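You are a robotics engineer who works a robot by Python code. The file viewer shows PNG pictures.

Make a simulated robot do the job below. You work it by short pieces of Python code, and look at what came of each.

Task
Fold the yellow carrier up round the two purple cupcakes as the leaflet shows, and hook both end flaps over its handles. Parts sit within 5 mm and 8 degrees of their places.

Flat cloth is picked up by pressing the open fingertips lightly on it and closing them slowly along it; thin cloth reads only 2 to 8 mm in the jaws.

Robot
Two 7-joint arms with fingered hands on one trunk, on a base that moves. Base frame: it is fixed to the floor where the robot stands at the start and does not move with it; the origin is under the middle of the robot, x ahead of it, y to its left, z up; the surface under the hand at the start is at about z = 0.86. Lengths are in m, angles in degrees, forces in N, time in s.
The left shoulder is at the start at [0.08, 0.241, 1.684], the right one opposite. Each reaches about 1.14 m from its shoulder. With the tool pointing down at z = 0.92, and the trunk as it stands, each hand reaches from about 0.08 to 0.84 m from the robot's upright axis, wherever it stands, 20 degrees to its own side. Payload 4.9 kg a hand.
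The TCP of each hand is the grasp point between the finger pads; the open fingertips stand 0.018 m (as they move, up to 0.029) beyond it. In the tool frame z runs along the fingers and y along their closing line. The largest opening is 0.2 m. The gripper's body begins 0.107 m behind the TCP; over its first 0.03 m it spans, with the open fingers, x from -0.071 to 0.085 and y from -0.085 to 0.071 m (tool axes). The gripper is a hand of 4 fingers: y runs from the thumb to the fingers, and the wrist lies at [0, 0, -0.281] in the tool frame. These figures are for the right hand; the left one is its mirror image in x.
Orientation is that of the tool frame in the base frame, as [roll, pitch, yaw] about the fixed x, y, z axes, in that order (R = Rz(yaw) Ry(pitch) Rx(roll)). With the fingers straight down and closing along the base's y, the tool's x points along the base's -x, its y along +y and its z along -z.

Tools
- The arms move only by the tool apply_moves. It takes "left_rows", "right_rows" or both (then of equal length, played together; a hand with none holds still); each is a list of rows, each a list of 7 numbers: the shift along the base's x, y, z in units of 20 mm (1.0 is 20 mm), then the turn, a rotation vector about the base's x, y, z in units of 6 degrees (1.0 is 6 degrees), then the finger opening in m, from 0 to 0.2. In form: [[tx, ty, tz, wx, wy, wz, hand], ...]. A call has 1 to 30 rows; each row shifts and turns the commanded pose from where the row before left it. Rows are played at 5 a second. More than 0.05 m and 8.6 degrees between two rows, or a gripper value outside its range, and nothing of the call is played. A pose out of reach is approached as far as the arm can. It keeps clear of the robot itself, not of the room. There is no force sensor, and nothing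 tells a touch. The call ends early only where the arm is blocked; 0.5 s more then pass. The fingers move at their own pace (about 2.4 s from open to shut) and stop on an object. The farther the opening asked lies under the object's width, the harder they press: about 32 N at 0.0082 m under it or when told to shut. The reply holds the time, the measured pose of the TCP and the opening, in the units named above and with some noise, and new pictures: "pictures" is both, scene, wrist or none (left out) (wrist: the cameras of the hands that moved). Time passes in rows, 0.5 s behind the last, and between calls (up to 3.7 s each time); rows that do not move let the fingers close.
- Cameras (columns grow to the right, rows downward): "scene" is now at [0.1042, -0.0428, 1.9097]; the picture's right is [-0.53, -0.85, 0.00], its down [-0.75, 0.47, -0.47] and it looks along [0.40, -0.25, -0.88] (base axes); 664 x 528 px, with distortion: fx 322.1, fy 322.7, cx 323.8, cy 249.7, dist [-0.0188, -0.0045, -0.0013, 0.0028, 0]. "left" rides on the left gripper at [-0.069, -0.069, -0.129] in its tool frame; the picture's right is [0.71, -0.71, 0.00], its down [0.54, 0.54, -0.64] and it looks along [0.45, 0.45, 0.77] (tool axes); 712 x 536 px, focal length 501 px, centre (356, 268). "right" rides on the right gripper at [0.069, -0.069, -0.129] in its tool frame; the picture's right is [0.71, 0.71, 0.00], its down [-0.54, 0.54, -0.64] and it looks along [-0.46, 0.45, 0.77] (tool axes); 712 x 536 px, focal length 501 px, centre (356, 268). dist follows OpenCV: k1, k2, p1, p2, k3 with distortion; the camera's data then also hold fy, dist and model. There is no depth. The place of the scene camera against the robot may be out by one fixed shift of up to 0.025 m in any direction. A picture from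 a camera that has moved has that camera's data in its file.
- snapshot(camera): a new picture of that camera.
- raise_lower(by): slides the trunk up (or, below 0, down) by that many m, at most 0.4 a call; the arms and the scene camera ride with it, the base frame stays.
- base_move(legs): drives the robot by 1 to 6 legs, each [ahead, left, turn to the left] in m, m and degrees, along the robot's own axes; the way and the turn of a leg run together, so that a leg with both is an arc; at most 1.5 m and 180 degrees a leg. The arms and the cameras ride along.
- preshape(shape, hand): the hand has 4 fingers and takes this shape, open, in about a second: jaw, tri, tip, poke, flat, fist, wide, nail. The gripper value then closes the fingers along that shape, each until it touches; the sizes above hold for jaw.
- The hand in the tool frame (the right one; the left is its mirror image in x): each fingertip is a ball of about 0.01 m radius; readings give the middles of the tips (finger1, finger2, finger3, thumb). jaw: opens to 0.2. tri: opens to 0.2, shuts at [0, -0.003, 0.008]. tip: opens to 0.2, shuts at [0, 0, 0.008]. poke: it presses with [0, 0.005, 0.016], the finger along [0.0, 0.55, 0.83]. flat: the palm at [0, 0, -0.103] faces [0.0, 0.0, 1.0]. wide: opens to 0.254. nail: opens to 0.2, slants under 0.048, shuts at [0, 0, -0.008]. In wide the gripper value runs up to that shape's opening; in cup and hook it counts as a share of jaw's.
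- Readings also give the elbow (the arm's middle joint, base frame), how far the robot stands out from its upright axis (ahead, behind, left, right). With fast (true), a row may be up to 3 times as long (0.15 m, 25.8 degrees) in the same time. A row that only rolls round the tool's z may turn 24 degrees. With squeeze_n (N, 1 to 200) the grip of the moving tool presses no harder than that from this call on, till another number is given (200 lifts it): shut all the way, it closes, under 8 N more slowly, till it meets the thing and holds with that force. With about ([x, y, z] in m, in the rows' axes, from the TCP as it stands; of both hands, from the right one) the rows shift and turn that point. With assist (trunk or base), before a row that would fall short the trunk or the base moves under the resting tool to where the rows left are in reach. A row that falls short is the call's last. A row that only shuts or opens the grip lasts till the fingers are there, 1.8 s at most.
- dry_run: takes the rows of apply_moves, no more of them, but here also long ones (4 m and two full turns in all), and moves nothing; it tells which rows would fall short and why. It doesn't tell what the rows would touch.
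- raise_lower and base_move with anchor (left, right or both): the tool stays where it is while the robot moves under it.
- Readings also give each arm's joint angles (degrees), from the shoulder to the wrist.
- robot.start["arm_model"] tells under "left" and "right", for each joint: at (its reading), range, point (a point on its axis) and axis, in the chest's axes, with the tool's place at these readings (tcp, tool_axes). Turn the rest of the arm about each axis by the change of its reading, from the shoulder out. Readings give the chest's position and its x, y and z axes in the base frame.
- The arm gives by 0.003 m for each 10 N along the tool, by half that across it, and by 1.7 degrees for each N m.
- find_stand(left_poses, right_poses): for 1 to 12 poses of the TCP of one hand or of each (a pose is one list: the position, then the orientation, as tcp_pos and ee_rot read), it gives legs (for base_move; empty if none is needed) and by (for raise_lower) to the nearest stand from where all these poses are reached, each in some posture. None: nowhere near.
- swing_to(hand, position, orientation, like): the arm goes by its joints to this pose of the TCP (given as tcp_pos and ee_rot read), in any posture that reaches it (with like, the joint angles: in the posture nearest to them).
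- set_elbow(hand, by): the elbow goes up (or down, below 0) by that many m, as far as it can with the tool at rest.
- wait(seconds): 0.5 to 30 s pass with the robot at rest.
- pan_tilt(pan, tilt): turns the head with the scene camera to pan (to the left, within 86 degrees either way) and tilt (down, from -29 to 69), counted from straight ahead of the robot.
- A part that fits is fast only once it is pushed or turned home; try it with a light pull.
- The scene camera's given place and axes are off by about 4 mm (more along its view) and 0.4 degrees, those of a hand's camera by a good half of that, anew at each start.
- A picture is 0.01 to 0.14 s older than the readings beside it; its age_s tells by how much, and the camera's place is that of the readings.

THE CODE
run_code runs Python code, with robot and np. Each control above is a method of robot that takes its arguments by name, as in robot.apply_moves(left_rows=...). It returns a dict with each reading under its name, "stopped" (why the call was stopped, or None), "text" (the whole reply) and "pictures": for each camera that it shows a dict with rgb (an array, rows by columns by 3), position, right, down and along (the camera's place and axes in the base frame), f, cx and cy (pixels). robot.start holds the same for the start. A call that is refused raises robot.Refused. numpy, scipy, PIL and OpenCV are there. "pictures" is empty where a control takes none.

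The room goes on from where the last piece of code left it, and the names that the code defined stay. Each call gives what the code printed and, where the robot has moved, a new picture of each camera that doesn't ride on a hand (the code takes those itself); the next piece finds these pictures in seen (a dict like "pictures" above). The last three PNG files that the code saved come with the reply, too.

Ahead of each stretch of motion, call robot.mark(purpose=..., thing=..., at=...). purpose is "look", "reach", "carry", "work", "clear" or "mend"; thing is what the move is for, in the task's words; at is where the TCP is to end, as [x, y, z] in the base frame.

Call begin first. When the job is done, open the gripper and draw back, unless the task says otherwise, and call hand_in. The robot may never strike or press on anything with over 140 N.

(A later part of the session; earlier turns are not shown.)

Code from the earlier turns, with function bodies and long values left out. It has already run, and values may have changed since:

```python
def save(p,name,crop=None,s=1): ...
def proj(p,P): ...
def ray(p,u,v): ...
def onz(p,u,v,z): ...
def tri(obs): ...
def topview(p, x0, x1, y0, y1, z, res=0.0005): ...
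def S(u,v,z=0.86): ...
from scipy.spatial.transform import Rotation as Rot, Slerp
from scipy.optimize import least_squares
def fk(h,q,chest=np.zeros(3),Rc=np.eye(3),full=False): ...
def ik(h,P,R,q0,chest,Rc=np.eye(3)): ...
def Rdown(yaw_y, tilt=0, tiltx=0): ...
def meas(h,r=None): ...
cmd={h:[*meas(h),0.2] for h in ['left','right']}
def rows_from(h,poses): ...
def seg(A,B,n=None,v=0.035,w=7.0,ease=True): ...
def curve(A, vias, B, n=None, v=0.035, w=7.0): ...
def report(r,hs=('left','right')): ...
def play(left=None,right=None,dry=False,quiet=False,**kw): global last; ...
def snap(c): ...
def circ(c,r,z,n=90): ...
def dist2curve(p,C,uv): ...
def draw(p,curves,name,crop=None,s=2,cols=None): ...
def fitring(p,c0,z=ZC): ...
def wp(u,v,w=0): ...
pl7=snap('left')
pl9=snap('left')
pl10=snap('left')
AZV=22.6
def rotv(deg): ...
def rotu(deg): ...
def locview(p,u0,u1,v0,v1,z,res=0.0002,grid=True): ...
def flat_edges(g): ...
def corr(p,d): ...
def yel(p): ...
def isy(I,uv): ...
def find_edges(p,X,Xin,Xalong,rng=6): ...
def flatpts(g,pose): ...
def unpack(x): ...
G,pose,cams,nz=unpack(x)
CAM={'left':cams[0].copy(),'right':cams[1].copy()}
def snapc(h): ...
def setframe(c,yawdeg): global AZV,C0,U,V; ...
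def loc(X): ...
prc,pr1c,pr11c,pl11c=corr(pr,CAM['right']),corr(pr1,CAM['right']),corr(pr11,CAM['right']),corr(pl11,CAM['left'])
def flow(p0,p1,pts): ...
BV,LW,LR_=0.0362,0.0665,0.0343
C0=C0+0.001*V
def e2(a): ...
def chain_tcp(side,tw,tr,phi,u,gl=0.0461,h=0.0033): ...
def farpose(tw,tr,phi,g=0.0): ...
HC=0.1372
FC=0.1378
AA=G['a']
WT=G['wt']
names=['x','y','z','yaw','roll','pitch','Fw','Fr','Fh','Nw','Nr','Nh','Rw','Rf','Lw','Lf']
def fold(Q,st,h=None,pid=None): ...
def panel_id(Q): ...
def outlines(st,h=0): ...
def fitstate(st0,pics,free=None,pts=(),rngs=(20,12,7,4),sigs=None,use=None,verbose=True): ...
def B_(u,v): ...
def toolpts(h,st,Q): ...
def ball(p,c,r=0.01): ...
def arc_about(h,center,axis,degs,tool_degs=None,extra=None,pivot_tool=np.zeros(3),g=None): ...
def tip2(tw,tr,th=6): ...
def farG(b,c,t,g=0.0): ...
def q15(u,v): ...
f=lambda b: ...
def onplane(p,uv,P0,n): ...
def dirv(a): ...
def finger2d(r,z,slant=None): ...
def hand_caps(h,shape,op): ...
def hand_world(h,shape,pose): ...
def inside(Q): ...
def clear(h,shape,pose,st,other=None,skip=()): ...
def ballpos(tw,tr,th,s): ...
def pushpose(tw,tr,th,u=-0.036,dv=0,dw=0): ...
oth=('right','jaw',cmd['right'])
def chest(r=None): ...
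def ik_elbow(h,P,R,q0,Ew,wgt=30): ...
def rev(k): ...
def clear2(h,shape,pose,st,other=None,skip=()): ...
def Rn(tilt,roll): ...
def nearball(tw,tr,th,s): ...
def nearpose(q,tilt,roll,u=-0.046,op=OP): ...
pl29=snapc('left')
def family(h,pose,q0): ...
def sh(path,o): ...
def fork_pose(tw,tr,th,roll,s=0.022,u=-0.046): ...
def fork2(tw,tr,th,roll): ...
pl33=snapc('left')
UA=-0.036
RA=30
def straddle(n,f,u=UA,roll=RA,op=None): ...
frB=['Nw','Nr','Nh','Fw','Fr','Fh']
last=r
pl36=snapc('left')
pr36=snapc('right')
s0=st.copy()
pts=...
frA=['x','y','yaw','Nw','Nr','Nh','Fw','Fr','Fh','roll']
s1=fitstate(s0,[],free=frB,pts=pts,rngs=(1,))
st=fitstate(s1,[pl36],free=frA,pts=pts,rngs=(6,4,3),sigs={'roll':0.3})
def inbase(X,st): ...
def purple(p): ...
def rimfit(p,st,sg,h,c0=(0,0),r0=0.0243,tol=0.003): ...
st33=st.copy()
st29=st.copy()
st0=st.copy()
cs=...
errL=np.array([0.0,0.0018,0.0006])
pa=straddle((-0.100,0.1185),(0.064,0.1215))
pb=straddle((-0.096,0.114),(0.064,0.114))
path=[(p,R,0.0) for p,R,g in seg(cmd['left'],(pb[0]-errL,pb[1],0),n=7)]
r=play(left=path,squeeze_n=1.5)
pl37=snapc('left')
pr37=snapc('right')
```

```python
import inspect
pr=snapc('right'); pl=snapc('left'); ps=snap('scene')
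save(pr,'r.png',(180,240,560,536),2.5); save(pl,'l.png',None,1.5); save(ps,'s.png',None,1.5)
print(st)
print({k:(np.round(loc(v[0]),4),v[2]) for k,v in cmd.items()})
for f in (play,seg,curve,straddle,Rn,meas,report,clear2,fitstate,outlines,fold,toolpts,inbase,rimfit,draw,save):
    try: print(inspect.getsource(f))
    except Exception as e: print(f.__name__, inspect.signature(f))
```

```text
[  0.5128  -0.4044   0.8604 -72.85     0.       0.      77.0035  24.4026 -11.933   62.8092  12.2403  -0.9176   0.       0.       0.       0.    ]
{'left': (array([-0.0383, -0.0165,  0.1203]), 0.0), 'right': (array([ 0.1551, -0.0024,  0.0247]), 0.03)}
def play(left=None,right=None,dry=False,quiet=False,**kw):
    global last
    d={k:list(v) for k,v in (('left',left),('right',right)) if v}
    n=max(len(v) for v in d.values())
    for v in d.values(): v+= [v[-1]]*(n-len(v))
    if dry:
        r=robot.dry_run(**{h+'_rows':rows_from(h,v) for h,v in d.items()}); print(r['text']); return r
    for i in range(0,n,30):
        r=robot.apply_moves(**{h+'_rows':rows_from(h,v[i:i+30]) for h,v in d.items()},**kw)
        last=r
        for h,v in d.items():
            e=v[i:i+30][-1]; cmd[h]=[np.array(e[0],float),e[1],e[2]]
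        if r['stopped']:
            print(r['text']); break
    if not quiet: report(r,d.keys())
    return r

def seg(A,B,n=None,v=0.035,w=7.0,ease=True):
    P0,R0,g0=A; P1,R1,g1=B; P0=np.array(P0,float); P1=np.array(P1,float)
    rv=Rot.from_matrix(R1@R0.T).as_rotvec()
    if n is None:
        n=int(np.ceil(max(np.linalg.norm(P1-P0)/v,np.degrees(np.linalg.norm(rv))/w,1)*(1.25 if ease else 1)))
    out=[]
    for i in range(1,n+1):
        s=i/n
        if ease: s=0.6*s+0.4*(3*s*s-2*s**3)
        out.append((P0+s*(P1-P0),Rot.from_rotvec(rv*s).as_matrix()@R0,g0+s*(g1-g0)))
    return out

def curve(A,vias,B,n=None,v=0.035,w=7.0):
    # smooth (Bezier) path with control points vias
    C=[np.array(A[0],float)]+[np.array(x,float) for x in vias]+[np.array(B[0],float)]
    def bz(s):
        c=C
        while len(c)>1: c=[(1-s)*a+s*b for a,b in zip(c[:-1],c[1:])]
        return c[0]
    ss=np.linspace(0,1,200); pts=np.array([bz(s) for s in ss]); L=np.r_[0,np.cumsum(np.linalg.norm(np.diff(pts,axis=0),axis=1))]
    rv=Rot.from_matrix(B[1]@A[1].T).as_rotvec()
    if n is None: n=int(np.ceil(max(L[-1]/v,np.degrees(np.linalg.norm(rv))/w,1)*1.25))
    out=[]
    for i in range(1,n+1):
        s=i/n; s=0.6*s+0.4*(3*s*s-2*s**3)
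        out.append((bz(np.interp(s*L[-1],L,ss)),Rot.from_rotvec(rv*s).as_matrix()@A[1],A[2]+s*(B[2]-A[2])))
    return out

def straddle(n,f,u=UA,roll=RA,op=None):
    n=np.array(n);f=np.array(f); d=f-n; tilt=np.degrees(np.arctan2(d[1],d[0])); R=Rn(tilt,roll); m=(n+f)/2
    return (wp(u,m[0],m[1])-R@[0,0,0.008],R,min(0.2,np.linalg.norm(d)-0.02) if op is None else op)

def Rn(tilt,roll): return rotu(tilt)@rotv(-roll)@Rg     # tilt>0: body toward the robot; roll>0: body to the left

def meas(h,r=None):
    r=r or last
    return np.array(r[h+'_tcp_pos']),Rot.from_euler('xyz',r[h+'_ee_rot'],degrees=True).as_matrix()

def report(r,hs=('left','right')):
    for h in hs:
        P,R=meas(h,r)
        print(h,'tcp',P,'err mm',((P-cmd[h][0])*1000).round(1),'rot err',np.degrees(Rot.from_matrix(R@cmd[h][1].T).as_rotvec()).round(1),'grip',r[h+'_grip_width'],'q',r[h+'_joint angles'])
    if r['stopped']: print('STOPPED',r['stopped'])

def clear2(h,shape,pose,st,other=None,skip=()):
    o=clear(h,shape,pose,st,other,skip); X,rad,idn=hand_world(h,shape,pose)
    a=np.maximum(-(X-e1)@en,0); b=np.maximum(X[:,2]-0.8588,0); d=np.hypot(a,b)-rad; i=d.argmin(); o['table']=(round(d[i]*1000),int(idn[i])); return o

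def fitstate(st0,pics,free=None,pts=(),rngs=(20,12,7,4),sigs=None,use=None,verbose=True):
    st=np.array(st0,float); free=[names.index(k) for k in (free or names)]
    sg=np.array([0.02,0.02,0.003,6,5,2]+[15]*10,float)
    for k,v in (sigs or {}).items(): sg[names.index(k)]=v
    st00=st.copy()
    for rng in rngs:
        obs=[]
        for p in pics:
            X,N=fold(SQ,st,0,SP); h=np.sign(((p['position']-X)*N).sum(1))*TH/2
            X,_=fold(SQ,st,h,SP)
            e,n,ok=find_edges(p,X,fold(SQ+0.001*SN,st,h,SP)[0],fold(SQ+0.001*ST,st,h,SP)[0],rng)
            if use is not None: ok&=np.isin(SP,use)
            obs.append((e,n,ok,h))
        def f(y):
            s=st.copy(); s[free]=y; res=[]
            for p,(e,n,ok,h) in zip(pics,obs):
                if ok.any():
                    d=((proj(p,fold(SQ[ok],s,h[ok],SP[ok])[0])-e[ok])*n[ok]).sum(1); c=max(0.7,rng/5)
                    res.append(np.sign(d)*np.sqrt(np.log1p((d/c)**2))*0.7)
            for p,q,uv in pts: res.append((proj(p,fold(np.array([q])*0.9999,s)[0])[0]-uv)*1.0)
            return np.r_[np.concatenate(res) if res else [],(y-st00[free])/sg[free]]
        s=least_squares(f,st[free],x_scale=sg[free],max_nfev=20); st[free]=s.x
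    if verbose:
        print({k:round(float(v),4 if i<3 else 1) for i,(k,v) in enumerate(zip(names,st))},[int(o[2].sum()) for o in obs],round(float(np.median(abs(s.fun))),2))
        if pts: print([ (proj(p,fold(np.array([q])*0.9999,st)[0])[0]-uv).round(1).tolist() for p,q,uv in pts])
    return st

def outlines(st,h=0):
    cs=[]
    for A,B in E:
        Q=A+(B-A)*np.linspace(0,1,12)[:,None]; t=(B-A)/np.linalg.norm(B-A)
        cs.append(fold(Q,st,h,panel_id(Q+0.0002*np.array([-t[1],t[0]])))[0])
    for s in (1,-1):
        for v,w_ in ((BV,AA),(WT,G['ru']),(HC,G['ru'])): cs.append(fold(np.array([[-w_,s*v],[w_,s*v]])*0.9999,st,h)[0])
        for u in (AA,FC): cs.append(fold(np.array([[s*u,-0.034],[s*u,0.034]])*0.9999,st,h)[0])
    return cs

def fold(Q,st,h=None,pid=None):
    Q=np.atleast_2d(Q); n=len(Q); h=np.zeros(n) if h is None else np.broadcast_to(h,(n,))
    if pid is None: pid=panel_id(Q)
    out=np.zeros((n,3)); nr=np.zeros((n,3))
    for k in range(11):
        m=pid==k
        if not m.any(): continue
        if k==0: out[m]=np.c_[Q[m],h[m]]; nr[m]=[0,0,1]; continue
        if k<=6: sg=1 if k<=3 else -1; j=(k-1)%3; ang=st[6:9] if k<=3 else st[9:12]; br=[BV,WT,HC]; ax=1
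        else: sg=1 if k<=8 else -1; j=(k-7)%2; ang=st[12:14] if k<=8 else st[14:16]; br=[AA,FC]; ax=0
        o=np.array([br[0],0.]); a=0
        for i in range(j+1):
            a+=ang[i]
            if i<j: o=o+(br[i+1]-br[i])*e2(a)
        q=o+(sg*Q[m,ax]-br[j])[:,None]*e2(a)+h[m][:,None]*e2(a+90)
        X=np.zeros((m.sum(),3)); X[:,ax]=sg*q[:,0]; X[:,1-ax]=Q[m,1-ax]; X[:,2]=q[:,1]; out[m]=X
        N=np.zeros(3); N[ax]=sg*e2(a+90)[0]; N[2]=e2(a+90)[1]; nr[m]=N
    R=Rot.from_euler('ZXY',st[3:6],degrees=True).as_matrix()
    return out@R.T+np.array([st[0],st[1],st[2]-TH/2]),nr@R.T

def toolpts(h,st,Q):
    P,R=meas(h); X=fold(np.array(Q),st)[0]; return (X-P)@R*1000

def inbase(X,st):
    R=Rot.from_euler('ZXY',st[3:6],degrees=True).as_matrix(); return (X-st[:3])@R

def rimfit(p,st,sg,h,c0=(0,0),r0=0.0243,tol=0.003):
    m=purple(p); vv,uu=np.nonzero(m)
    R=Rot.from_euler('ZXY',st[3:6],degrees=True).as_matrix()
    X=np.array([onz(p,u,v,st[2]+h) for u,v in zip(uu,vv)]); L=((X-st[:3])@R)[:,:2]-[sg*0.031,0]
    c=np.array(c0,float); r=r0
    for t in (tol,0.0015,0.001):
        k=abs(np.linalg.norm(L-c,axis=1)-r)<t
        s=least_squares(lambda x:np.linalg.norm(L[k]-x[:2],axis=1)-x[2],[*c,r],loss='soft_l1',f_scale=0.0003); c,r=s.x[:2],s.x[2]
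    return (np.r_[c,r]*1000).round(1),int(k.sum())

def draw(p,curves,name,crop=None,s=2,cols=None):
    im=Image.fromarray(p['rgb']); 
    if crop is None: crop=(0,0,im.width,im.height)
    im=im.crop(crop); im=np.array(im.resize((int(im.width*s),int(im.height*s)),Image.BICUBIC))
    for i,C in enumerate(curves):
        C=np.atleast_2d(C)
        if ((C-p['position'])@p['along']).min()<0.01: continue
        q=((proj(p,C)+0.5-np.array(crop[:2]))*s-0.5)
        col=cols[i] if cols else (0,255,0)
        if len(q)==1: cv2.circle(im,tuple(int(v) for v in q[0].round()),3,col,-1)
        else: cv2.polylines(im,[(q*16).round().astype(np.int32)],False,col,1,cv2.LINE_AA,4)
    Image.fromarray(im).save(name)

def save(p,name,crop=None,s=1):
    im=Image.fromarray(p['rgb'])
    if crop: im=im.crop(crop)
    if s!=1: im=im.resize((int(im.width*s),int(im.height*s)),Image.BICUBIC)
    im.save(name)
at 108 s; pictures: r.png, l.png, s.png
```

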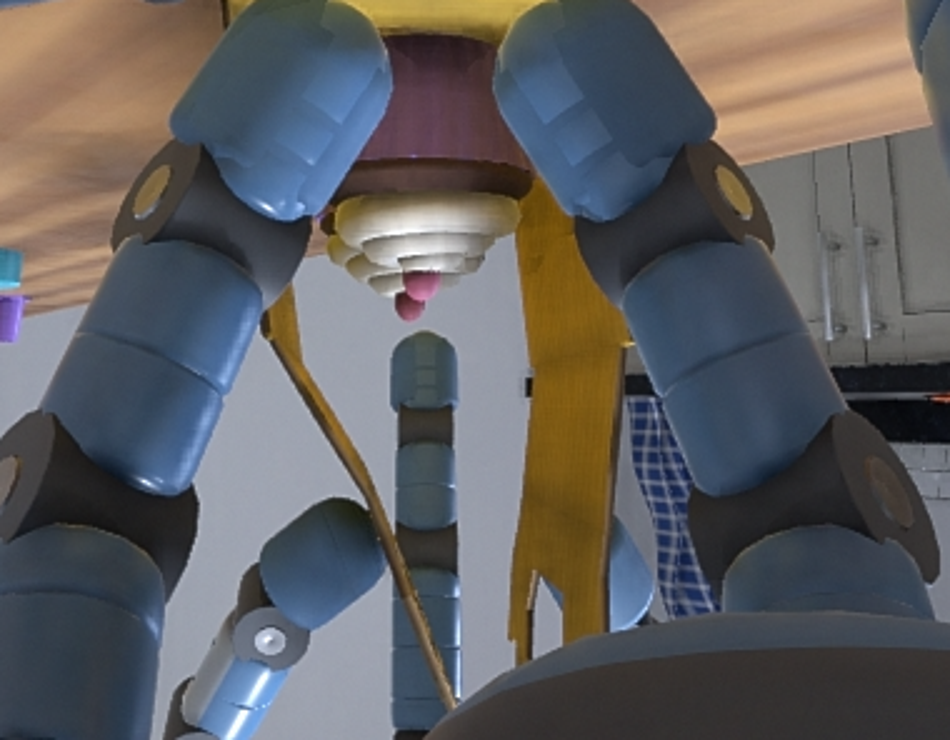

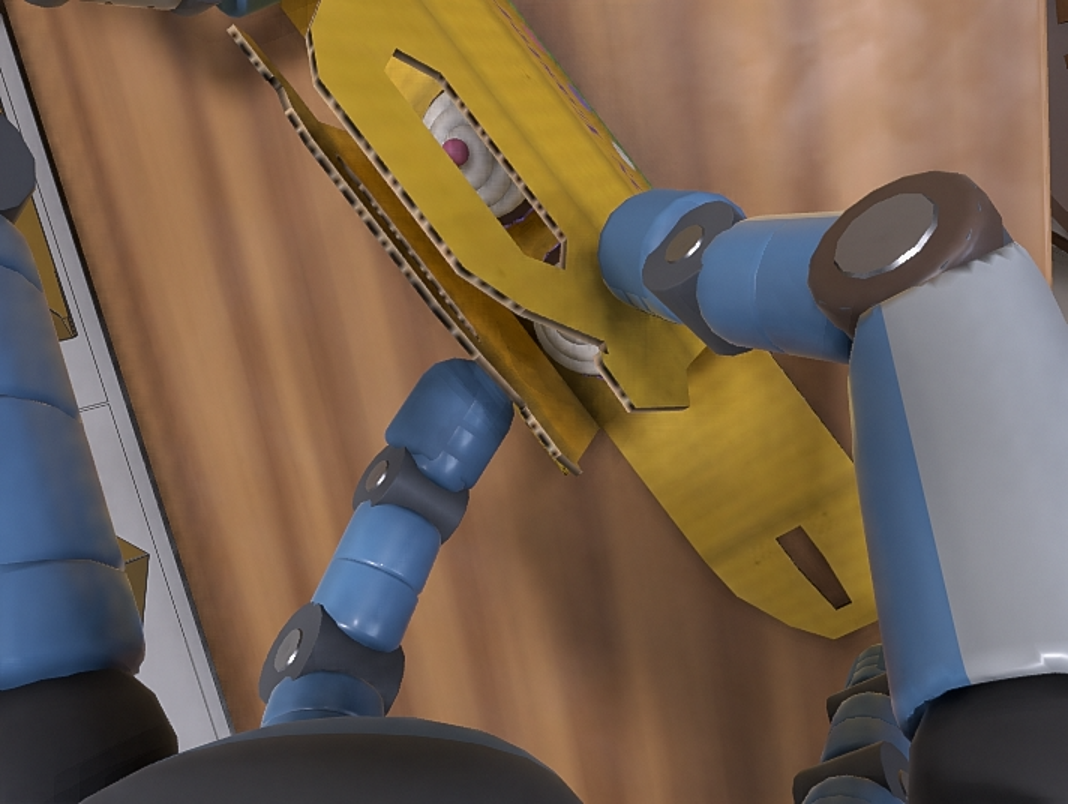

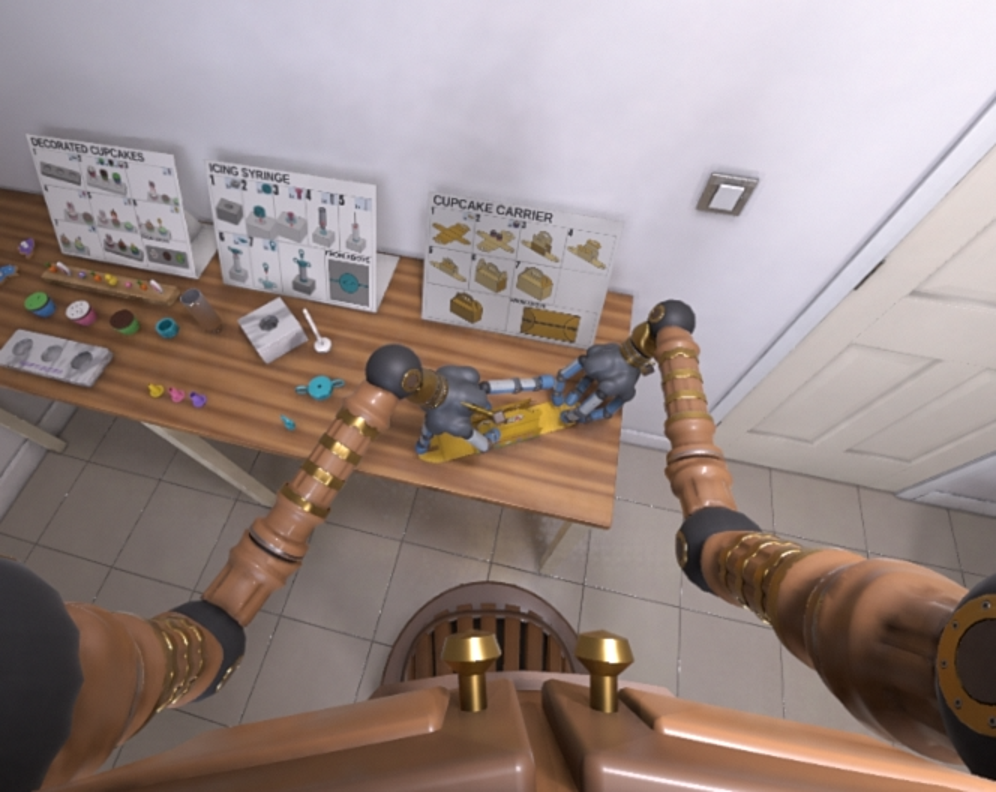

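```python
r=robot.snapshot(camera='left'); print([k for k in r.keys()]); print(r['text'][:1500])
print(G); print(names, AA,BV,WT,HC,FC,UA,RA,errL)
s0=st.copy(); s0[6:12]=[90,28,-12,80,14,-1]
s1=fitstate(s0,[pl,pr],free=['Fw','Fr','Fh','Nw','Nr','Nh'],rngs=(30,20,12,7,4))
draw(pl,outlines(s1),'l.png',None,1.5); draw(pr,outlines(s1),'r.png',(180,240,560,536),2.5)
```

```text
['stopped', 'text', 'taken', 'pictures']
taken
{'a': np.float64(0.0701383741320031), 'bv': np.float64(0.036), 'ew': np.float64(0.0342984232349041), 'wt': np.float64(0.10289886567253097), 'ru': np.float64(0.06010321436947912), 'hc': np.float64(0.1368), 'e0v': np.float64(0.1451074748169352), 'e1u': np.float64(0.0661714796616828), 'e1v': np.float64(0.15503500974796727), 'e2u': np.float64(0.057862426502565005), 'e2v': np.float64(0.17502738473643623), 'e3u': np.float64(0.04646359039299712), 'e3v': np.float64(0.17429794941022098), 'nu': np.float64(0.044267808079357325), 'nv': np.float64(0.168709297272101), 'h1u': np.float64(0.030973515903416918), 'h1v': np.float64(0.1857695352135563), 'h2u': np.float64(0.019794350647916698), 'h2v': np.float64(0.19338087170926152), 'o1u': np.float64(0.021894986135650243), 'o1v': np.float64(0.1532787277438716), 'o2u': np.float64(0.027957066886097084), 'o2v': np.float64(0.16327128778999972), 'o3v': np.float64(0.17320771543158542), 'fc': np.float64(0.13776908961007997), 'f1u': np.float64(0.15537198833227675), 'f1v': np.float64(0.03233075029081894), 'f2u': np.float64(0.17557574906873438), 'f2v': np.float64(0.021954915353913366), 'f3u': np.float64(0.18745785369751608), 'f3v': np.float64(0.010996879045653026), 's1u': np.float64(0.14245364613045713), 's1v': np.float64(0.005542502389501776), 's2u': np.float64(0.15714703888106582), 's3u': np.float64(0.17701796028900316), 's3v': np.float64(0.003445051431823545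)}
['x', 'y', 'z', 'yaw', 'roll', 'pitch', 'Fw', 'Fr', 'Fh', 'Nw', 'Nr', 'Nh', 'Rw', 'Rf', 'Lw', 'Lf'] 0.0701383741320031 0.0362 0.10289886567253097 0.1372 0.1378 -0.036 30 [0.     0.0018 0.0006]
{'x': 0.5128, 'y': -0.4044, 'z': 0.8604, 'yaw': -72.8, 'roll': 0.0, 'pitch': 0.0, 'Fw': 101.9, 'Fr': 17.0, 'Fh': -7.6, 'Nw': 91.1, 'Nr': 3.5, 'Nh': -22.2, 'Rw': 0.0, 'Rf': 0.0, 'Lw': 0.0, 'Lf': 0.0} [138, 37] 0.21
at 109 s; pictures: l.png, r.png
```

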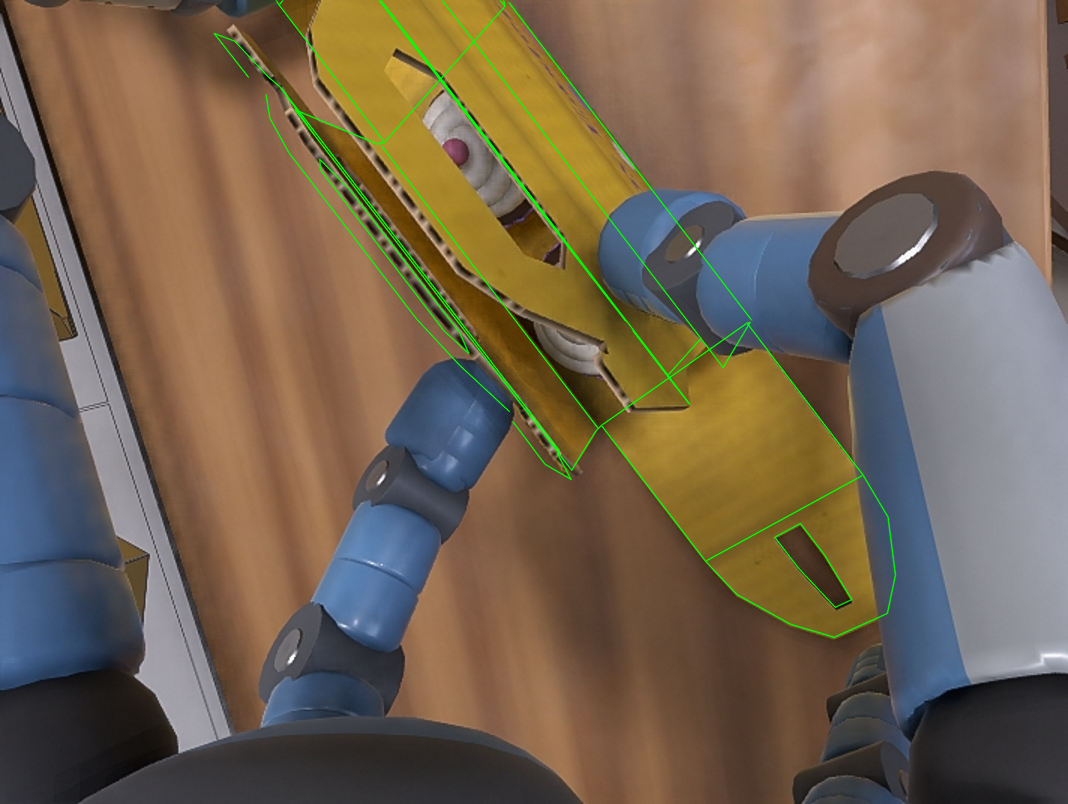

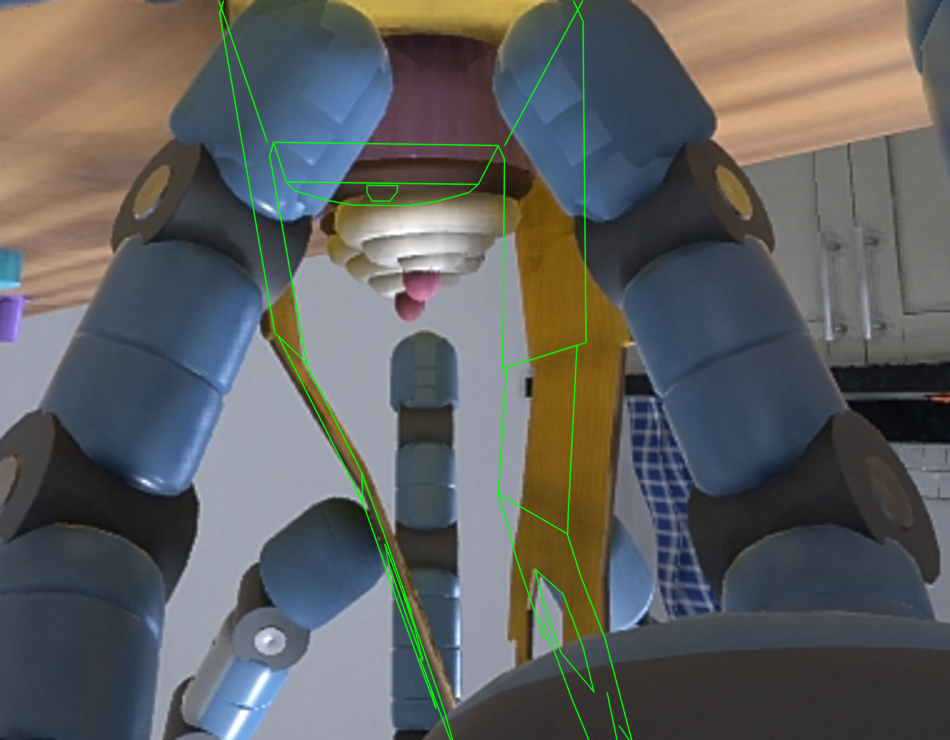

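```python
def q25(u,v,c=(180,240),s=2.5): return np.array([(u+0.5)/s-0.5+c[0],(v+0.5)/s-0.5+c[1]])
pts=[(pl,(-G['nu'],-G['nv']),q15(603,348)),(pl,(-G['e2u'],-G['e2v']),q15(630,410)),(pl,(-G['e1u'],-G['e1v']),q15(687,407)),(pl,(G['o1u'],-G['o1v']),q15(441,75)),(pl,(-G['o1u'],-G['o1v']),q15(563,243)),
     (pr,(G['ru'],WT),q25(268,337)),(pr,(G['ru'],-WT),q25(627,345)),(pr,(-G['ru'],-WT),q25(530,365)),(pl,(-G['e2u'],G['e2v']),q15(565,465))]
s0=st.copy(); s0[6:12]=[100,20,-10,82,14,-1]
s1=fitstate(s0,[pl,pr],free=['Fw','Fr','Fh','Nw','Nr','Nh'],pts=pts,rngs=(3,3,3))
draw(pl,outlines(s1),'l.png',None,1.5); draw(pr,outlines(s1),'r.png',(180,240,560,536),2.5)
def xs(s):
    Q=np.array([[0,v] for v in (BV,WT,HC,HC+0.016,HC+0.056)]); 
    print('far',(inbase(fold(Q*0.9999,s)[0],s)[:,1:]*1000).round(1).tolist()); print('near',(inbase(fold(-Q*0.9999,s)[0],s)[:,1:]*1000).round(1).tolist())
xs(s1)
print(last['text'][:2500])
```

```text
{'x': 0.5128, 'y': -0.4044, 'z': 0.8604, 'yaw': -72.8, 'roll': 0.0, 'pitch': 0.0, 'Fw': 100.9, 'Fr': 15.7, 'Fh': 4.1, 'Nw': 83.0, 'Nr': 16.1, 'Nh': -2.3, 'Rw': 0.0, 'Rf': 0.0, 'Lw': 0.0, 'Lf': 0.0} [185, 23] 0.39
[[-2.4, -4.6], [0.6, -1.9], [-0.7, -1.1], [-2.6, -0.4], [-0.5, -3.4], [1.3, -0.0], [-1.0, -1.0], [3.6, 0.1], [-5.0, -7.6]]
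far [[36.2, -0.8], [23.6, 64.7], [8.3, 95.4], [0.1, 109.2], [-20.3, 143.6]]
near [[-36.2, -0.8], [-44.3, 65.4], [-38.8, 99.3], [-36.9, 115.2], [-32.2, 154.9]]
t: 105.9
left_tcp_pos: [0.4862, -0.3708, 0.9809]
left_ee_rot: [-180.0, 30.1, 107.2]
left_grip_width: 0.1018
left_shape: tip
left_fingertips: [[-0.1406, -0.0001, -0.0076], [0.0006, 0.059, 0.0077], [0.1463, 0.0001, -0.0134], [0.0005, -0.0626, 0.0079]]
left_joint angles: [-85.5, -17.0, 57.7, 111.5, 34.1, -78.6, 49.3]
left_elbow: [0.085, -0.0276, 1.1806]
right_tcp_pos: [0.5566, -0.5506, 0.8897]
right_ee_rot: [153.9, 23.8, -119.9]
right_grip_width: 0.0301
right_shape: jaw
right_fingertips: [[0.0244, 0.0005, 0.0078], [0.0003, 0.0249, 0.0082], [-0.0244, 0.0001, 0.0078], [-0.0005, -0.0239, 0.0074]]
right_joint angles: [24.2, 14.4, -20.9, 72.4, 37.0, -100.3, -158.2]
right_elbow: [0.2013, -0.6712, 1.1906]
left joints allow a turn about the tool's z of: [230.0, -130.0]
trunk travel left (down, up): [-0.632, 0.208]
robot x, y, heading: [-0.0194, -0.3806, 0.1]
stands out: [0.681, 0.3, 0.433, 0.382]
chest position: [-0.0163, -0.3805, 1.6144]
chest axes: [[1.0, 0.0016, -0.0021], [-0.0016, 1.0, -0.0001], [0.0021, 0.0001, 1.0]]
head pan, tilt: [0.0, 59.9]
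at 109 s; pictures: l.png, r.png
```

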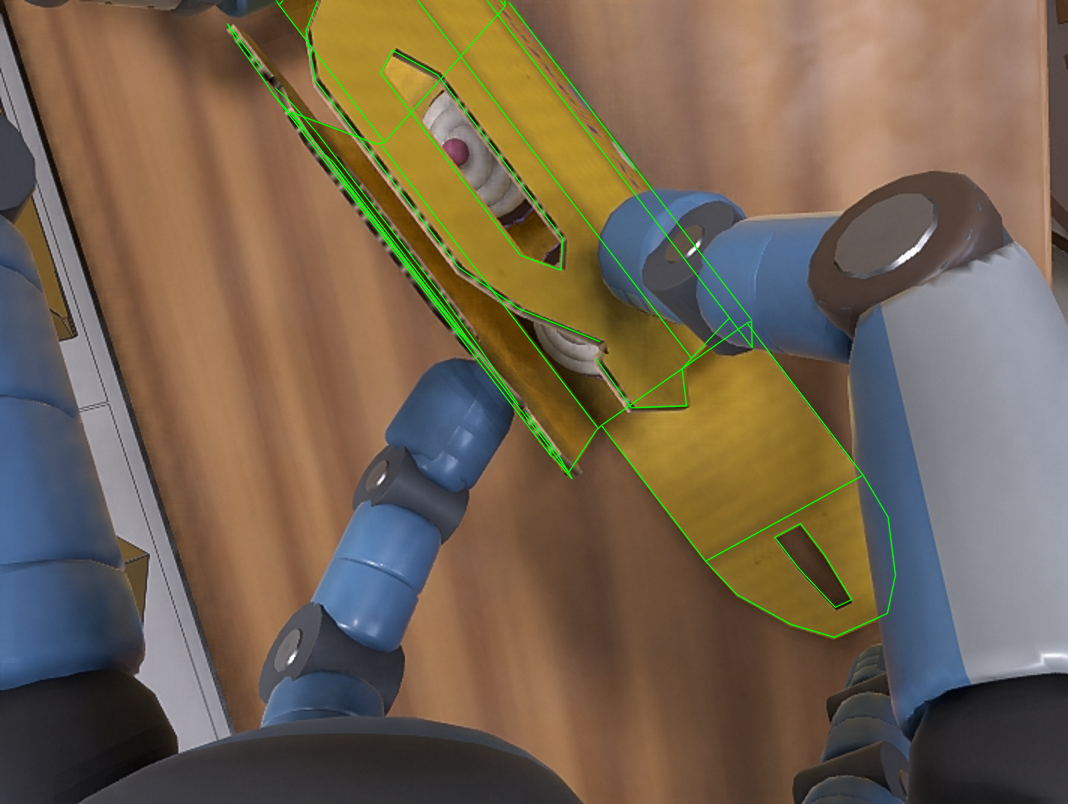

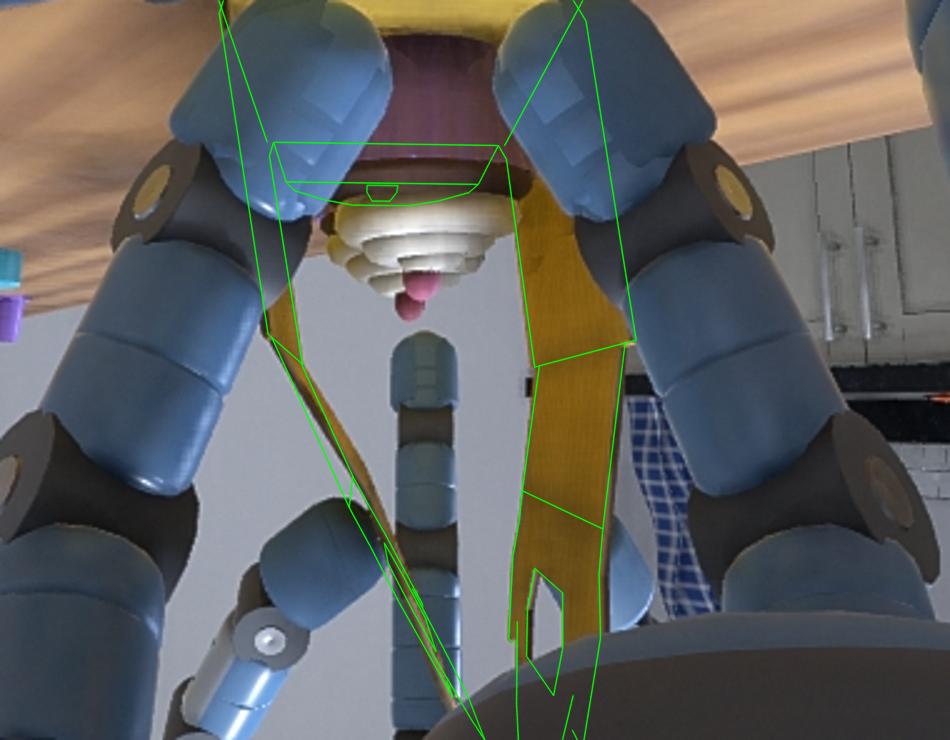

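```python
st=s1.copy()
def LP(v,w,g=0.0,u=UA,roll=RA):
    p=straddle((v-0.02,w),(v+0.02,w),u=u,roll=roll,op=g); return (p[0]-errL,p[1],g)
print(np.round(loc(LP(-0.016,0.114)[0]),4), np.round(loc(cmd['left'][0]),4))
B=LP(0.001,0.110)
print(clear2('left','tip',(B[0],B[1],0.03),st,other=oth))
robot.mark(purpose='work',thing='handles of the yellow carrier',at=B[0].tolist())
r=play(left=seg(tuple(cmd['left']),B,6),squeeze_n=3)
print(r['left_fingertips'])
pr=snapc('right'); pl=snapc('left')
save(pr,'r.png',(180,240,560,536),2.5); save(pl,'l.png',None,1.5)
```

```text
[-0.0383 -0.0165  0.1203] [-0.0383 -0.0165  0.1203]
{'card': (-10, 32, 'Nhandle'), 'cup': 49, 'leaf': 249, 'table': (46, 23), 'hand': (83, 3, 50)}
left tcp [ 0.5024 -0.3675  0.9775] err mm [0.4 0.2 0.8] rot err [-0.3  0.2  0.2] grip 0.0171 q [-86.2, -14.3, 61.4, 109.1, 33.9, -80.0, 45.8]
[[-0.1352, -0.0002, -0.0042], [0.0008, 0.0065, 0.0074], [0.1322, -0.0008, -0.0027], [0.0002, -0.028, 0.0078]]
at 111 s; pictures: scene, r.png, l.png
```

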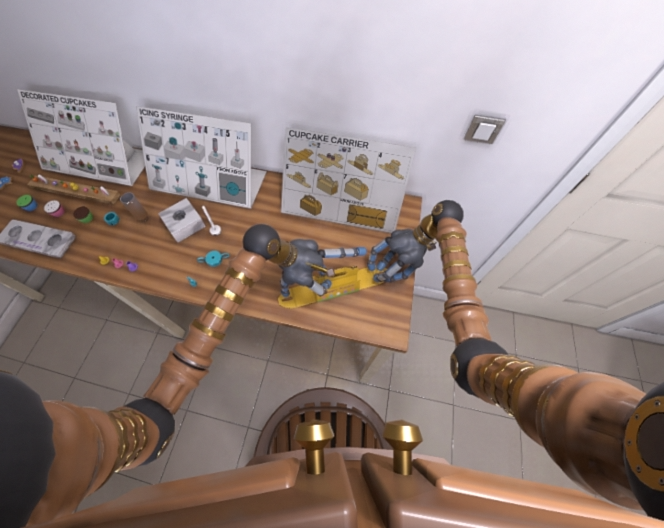

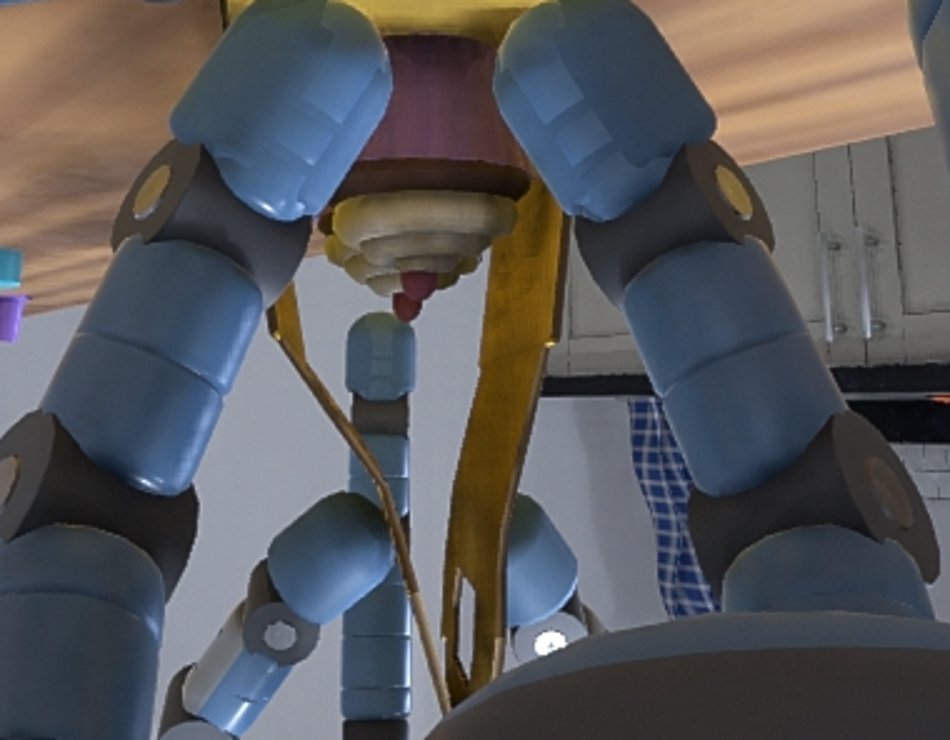

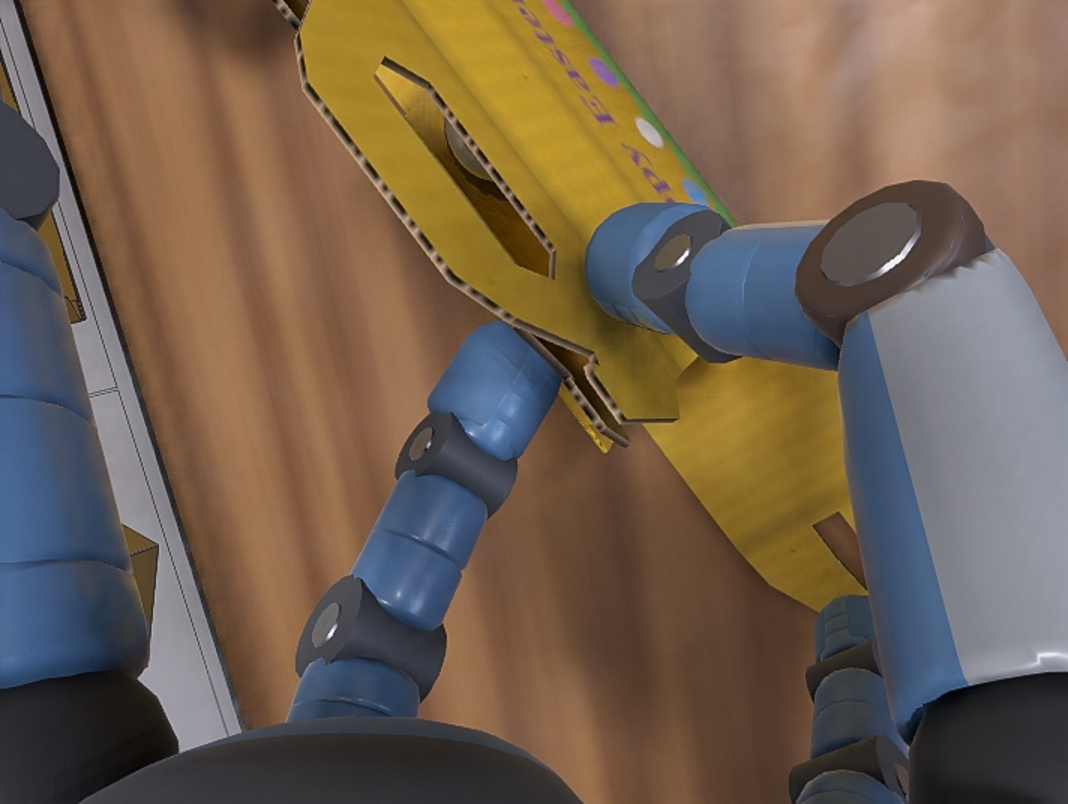

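```python
pr=snapc('right'); pl=snapc('left')
s0=st.copy(); s0[6:12]=[102,28,-20,98,13,-10]
s1=fitstate(s0,[pl,pr],free=['Fw','Fr','Fh','Nw','Nr','Nh'],rngs=(10,7,4,3))
draw(pl,outlines(s1),'l.png',None,1.5); draw(pr,outlines(s1),'r.png',(180,240,560,536),2.5); xs(s1)
```

```text
{'x': 0.5128, 'y': -0.4044, 'z': 0.8604, 'yaw': -72.8, 'roll': 0.0, 'pitch': 0.0, 'Fw': 99.4, 'Fr': 36.4, 'Fh': -25.2, 'Nw': 94.4, 'Nr': 20.9, 'Nh': -10.2, 'Rw': 0.0, 'Rf': 0.0, 'Lw': 0.0, 'Lf': 0.0} [68, 17] 0.84
far [[36.2, -0.8], [25.3, 65.0], [0.8, 89.0], [-4.8, 104.0], [-18.8, 141.4]]
near [[-36.2, -0.8], [-31.0, 65.7], [-16.4, 96.7], [-12.2, 112.2], [-1.8, 150.8]]
at 111 s; pictures: l.png, r.png
```

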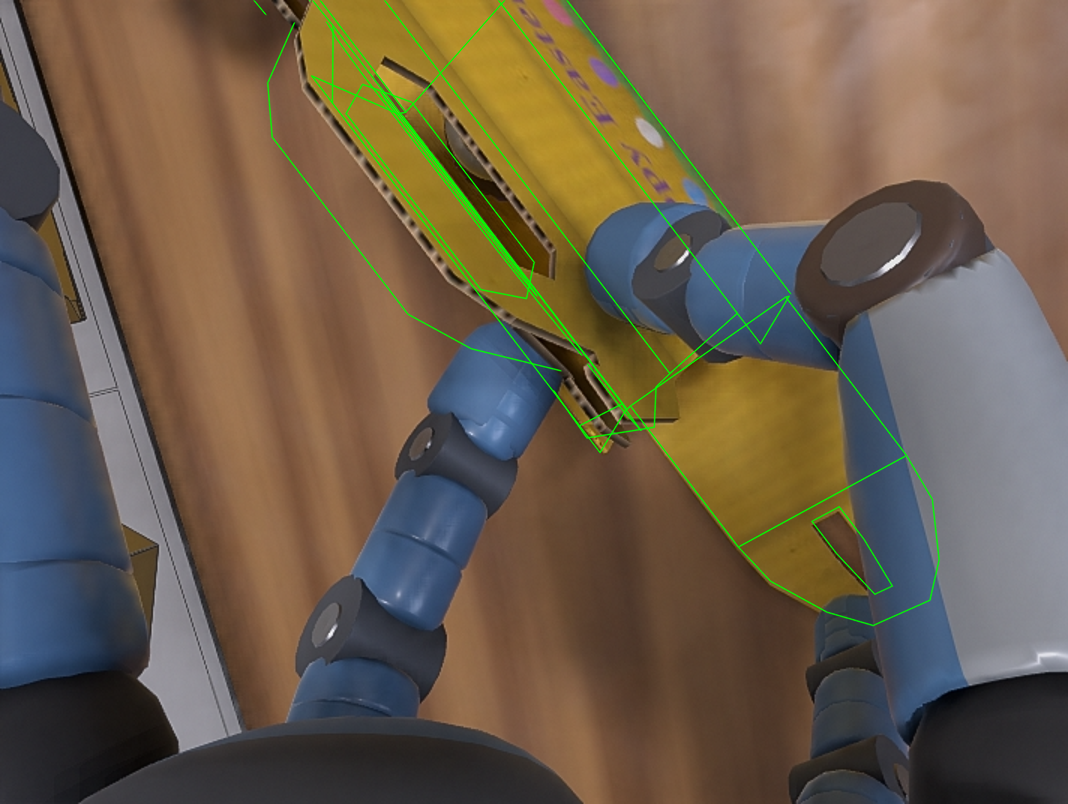

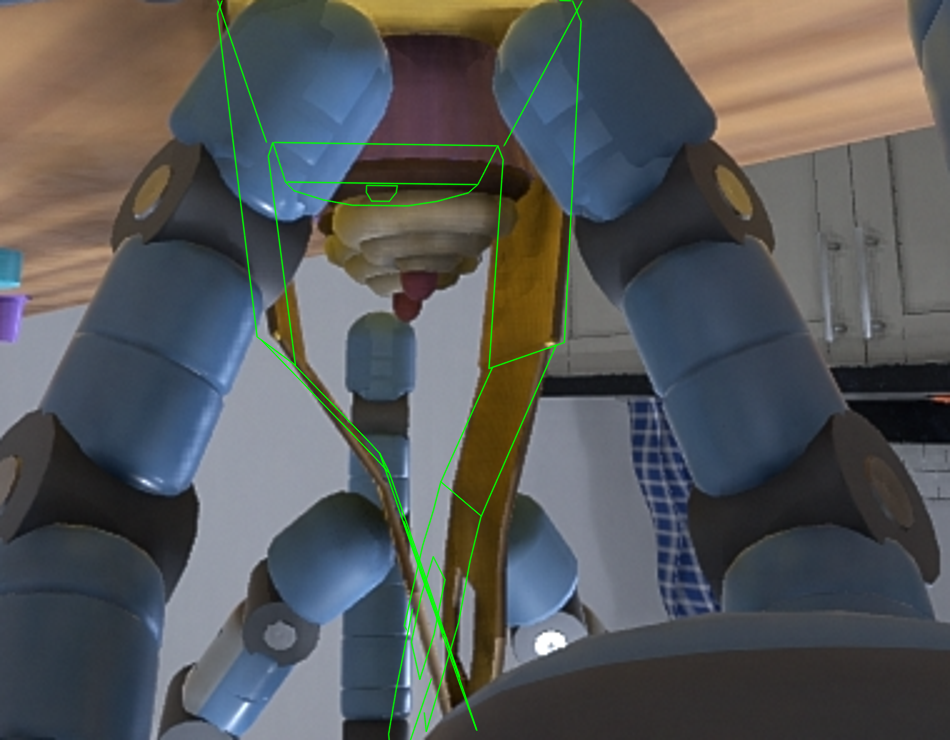

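```python
pts=[(pl,(-G['nu'],-G['nv']),q15(596,355)),(pl,(-G['e2u'],-G['e2v']),q15(622,418)),(pl,(-G['e1u'],-G['e1v']),q15(677,420)),(pl,(G['o1u'],-G['o1v']),q15(431,85)),(pl,(-G['o1u'],-G['o1v']),q15(553,250)),
     (pl,(-G['s1u'],G['s1v']),q15(814,524)),(pl,(-G['s1u'],-G['s1v']),q15(838,513)),(pl,(-G['ru'],WT),q15(607,452)),(pl,(-G['e1u'],G['e1v']),q15(628,443)),(pl,(-G['h2u'],-G['h2v']),q15(452,280)),(pl,(G['h2u'],-G['h2v']),q15(305,85)),
     (pr,(G['ru'],WT),q25(277,338)),(pr,(G['ru'],-WT),q25(552,343)),(pr,(-G['ru'],-WT),q25(484,365))]
s0=st.copy(); s0[6:12]=[102,28,-20,96,13,-10]
s1=fitstate(s0,[pl,pr],free=['x','y','yaw','roll','Fw','Fr','Fh','Nw','Nr','Nh'],pts=pts,rngs=(1,2,3,3))
draw(pl,outlines(s1),'l.png',None,1.5); draw(pr,outlines(s1),'r.png',(180,240,560,536),2.5); xs(s1); print(loc(s1[:3]))
```

```text
{'x': 0.5132, 'y': -0.4026, 'z': 0.8604, 'yaw': -72.8, 'roll': -0.3, 'pitch': 0.0, 'Fw': 102.4, 'Fr': 36.1, 'Fh': -53.5, 'Nw': 94.3, 'Nr': 13.1, 'Nh': -13.0, 'Rw': 0.0, 'Rf': 0.0, 'Lw': 0.0, 'Lf': 0.0} [125, 13] 0.27
[[-1.5, -0.1], [2.9, 2.4], [1.8, 0.1], [-1.9, 0.9], [1.0, 0.8], [-1.2, 0.8], [0.9, -1.4], [-12.2, -18.1], [1.1, 1.2], [0.4, -1.5], [1.2, 1.9], [-1.8, -0.9], [-1.5, 1.2], [1.5, 1.0]]
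far [[36.2, -0.7], [21.9, 64.4], [-3.8, 87.1], [-2.4, 103.1], [1.2, 142.9]]
near [[-36.2, -0.7], [-31.2, 65.8], [-21.0, 98.5], [-19.7, 114.4], [-16.7, 154.3]]
[-0.0016  0.001   0.    ]
at 111 s; pictures: l.png, r.png
```

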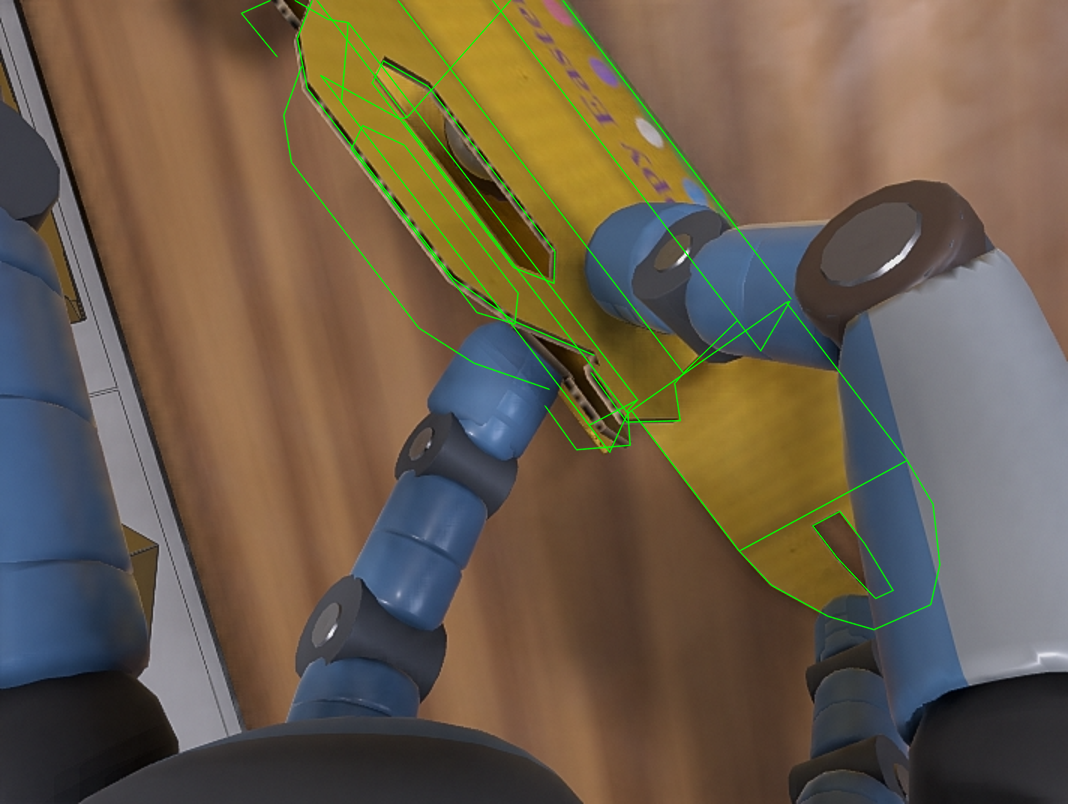

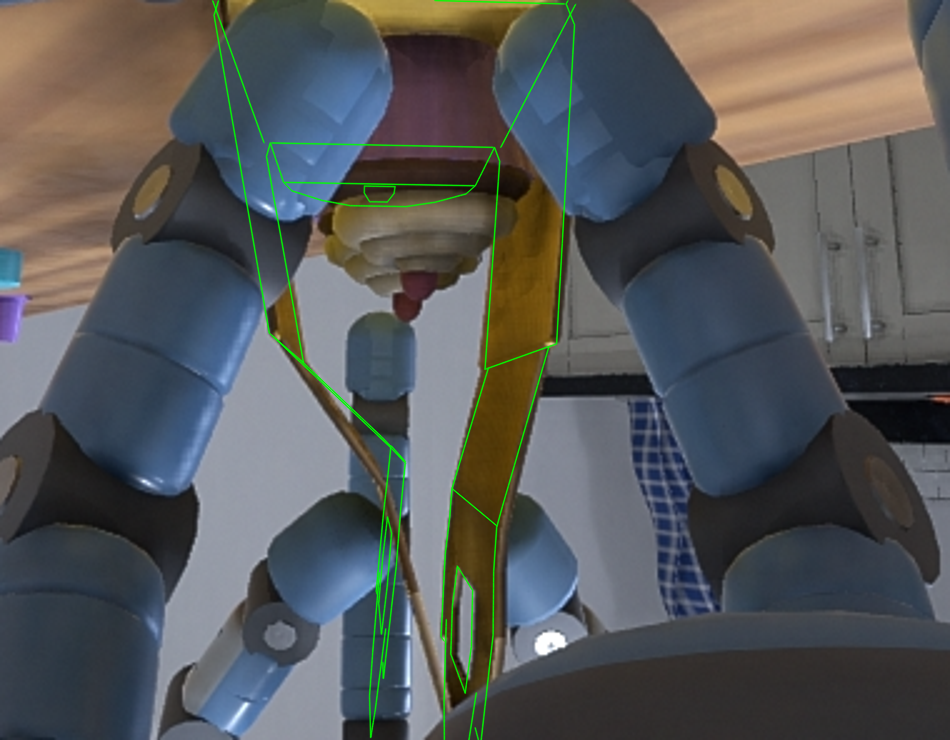

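```python
st=s1.copy(); st[6:9]=[102.4,24,-18]
B=LP(0.006,0.106)
r=play(left=seg(tuple(cmd['left']),B,4)+[B]*2,squeeze_n=6)
print(r['left_fingertips'])
pr=snapc('right'); pl=snapc('left')
save(pr,'r.png',(180,240,560,536),2.5); save(pl,'l.png',None,1.5)
```

```text
left tcp [ 0.5053 -0.366   0.9738] err mm [-1.4  0.2  1.1] rot err [-0.1  0.1  0.1] grip 0.0154 q [-86.4, -13.6, 62.2, 108.1, 33.6, -80.0, 44.7]
[[-0.1201, -0.0002, 0.0053], [-0.0005, 0.003, 0.0058], [0.1163, 0.0002, 0.0061], [0.0001, -0.0241, 0.0058]]
at 112 s; pictures: scene, r.png, l.png
```

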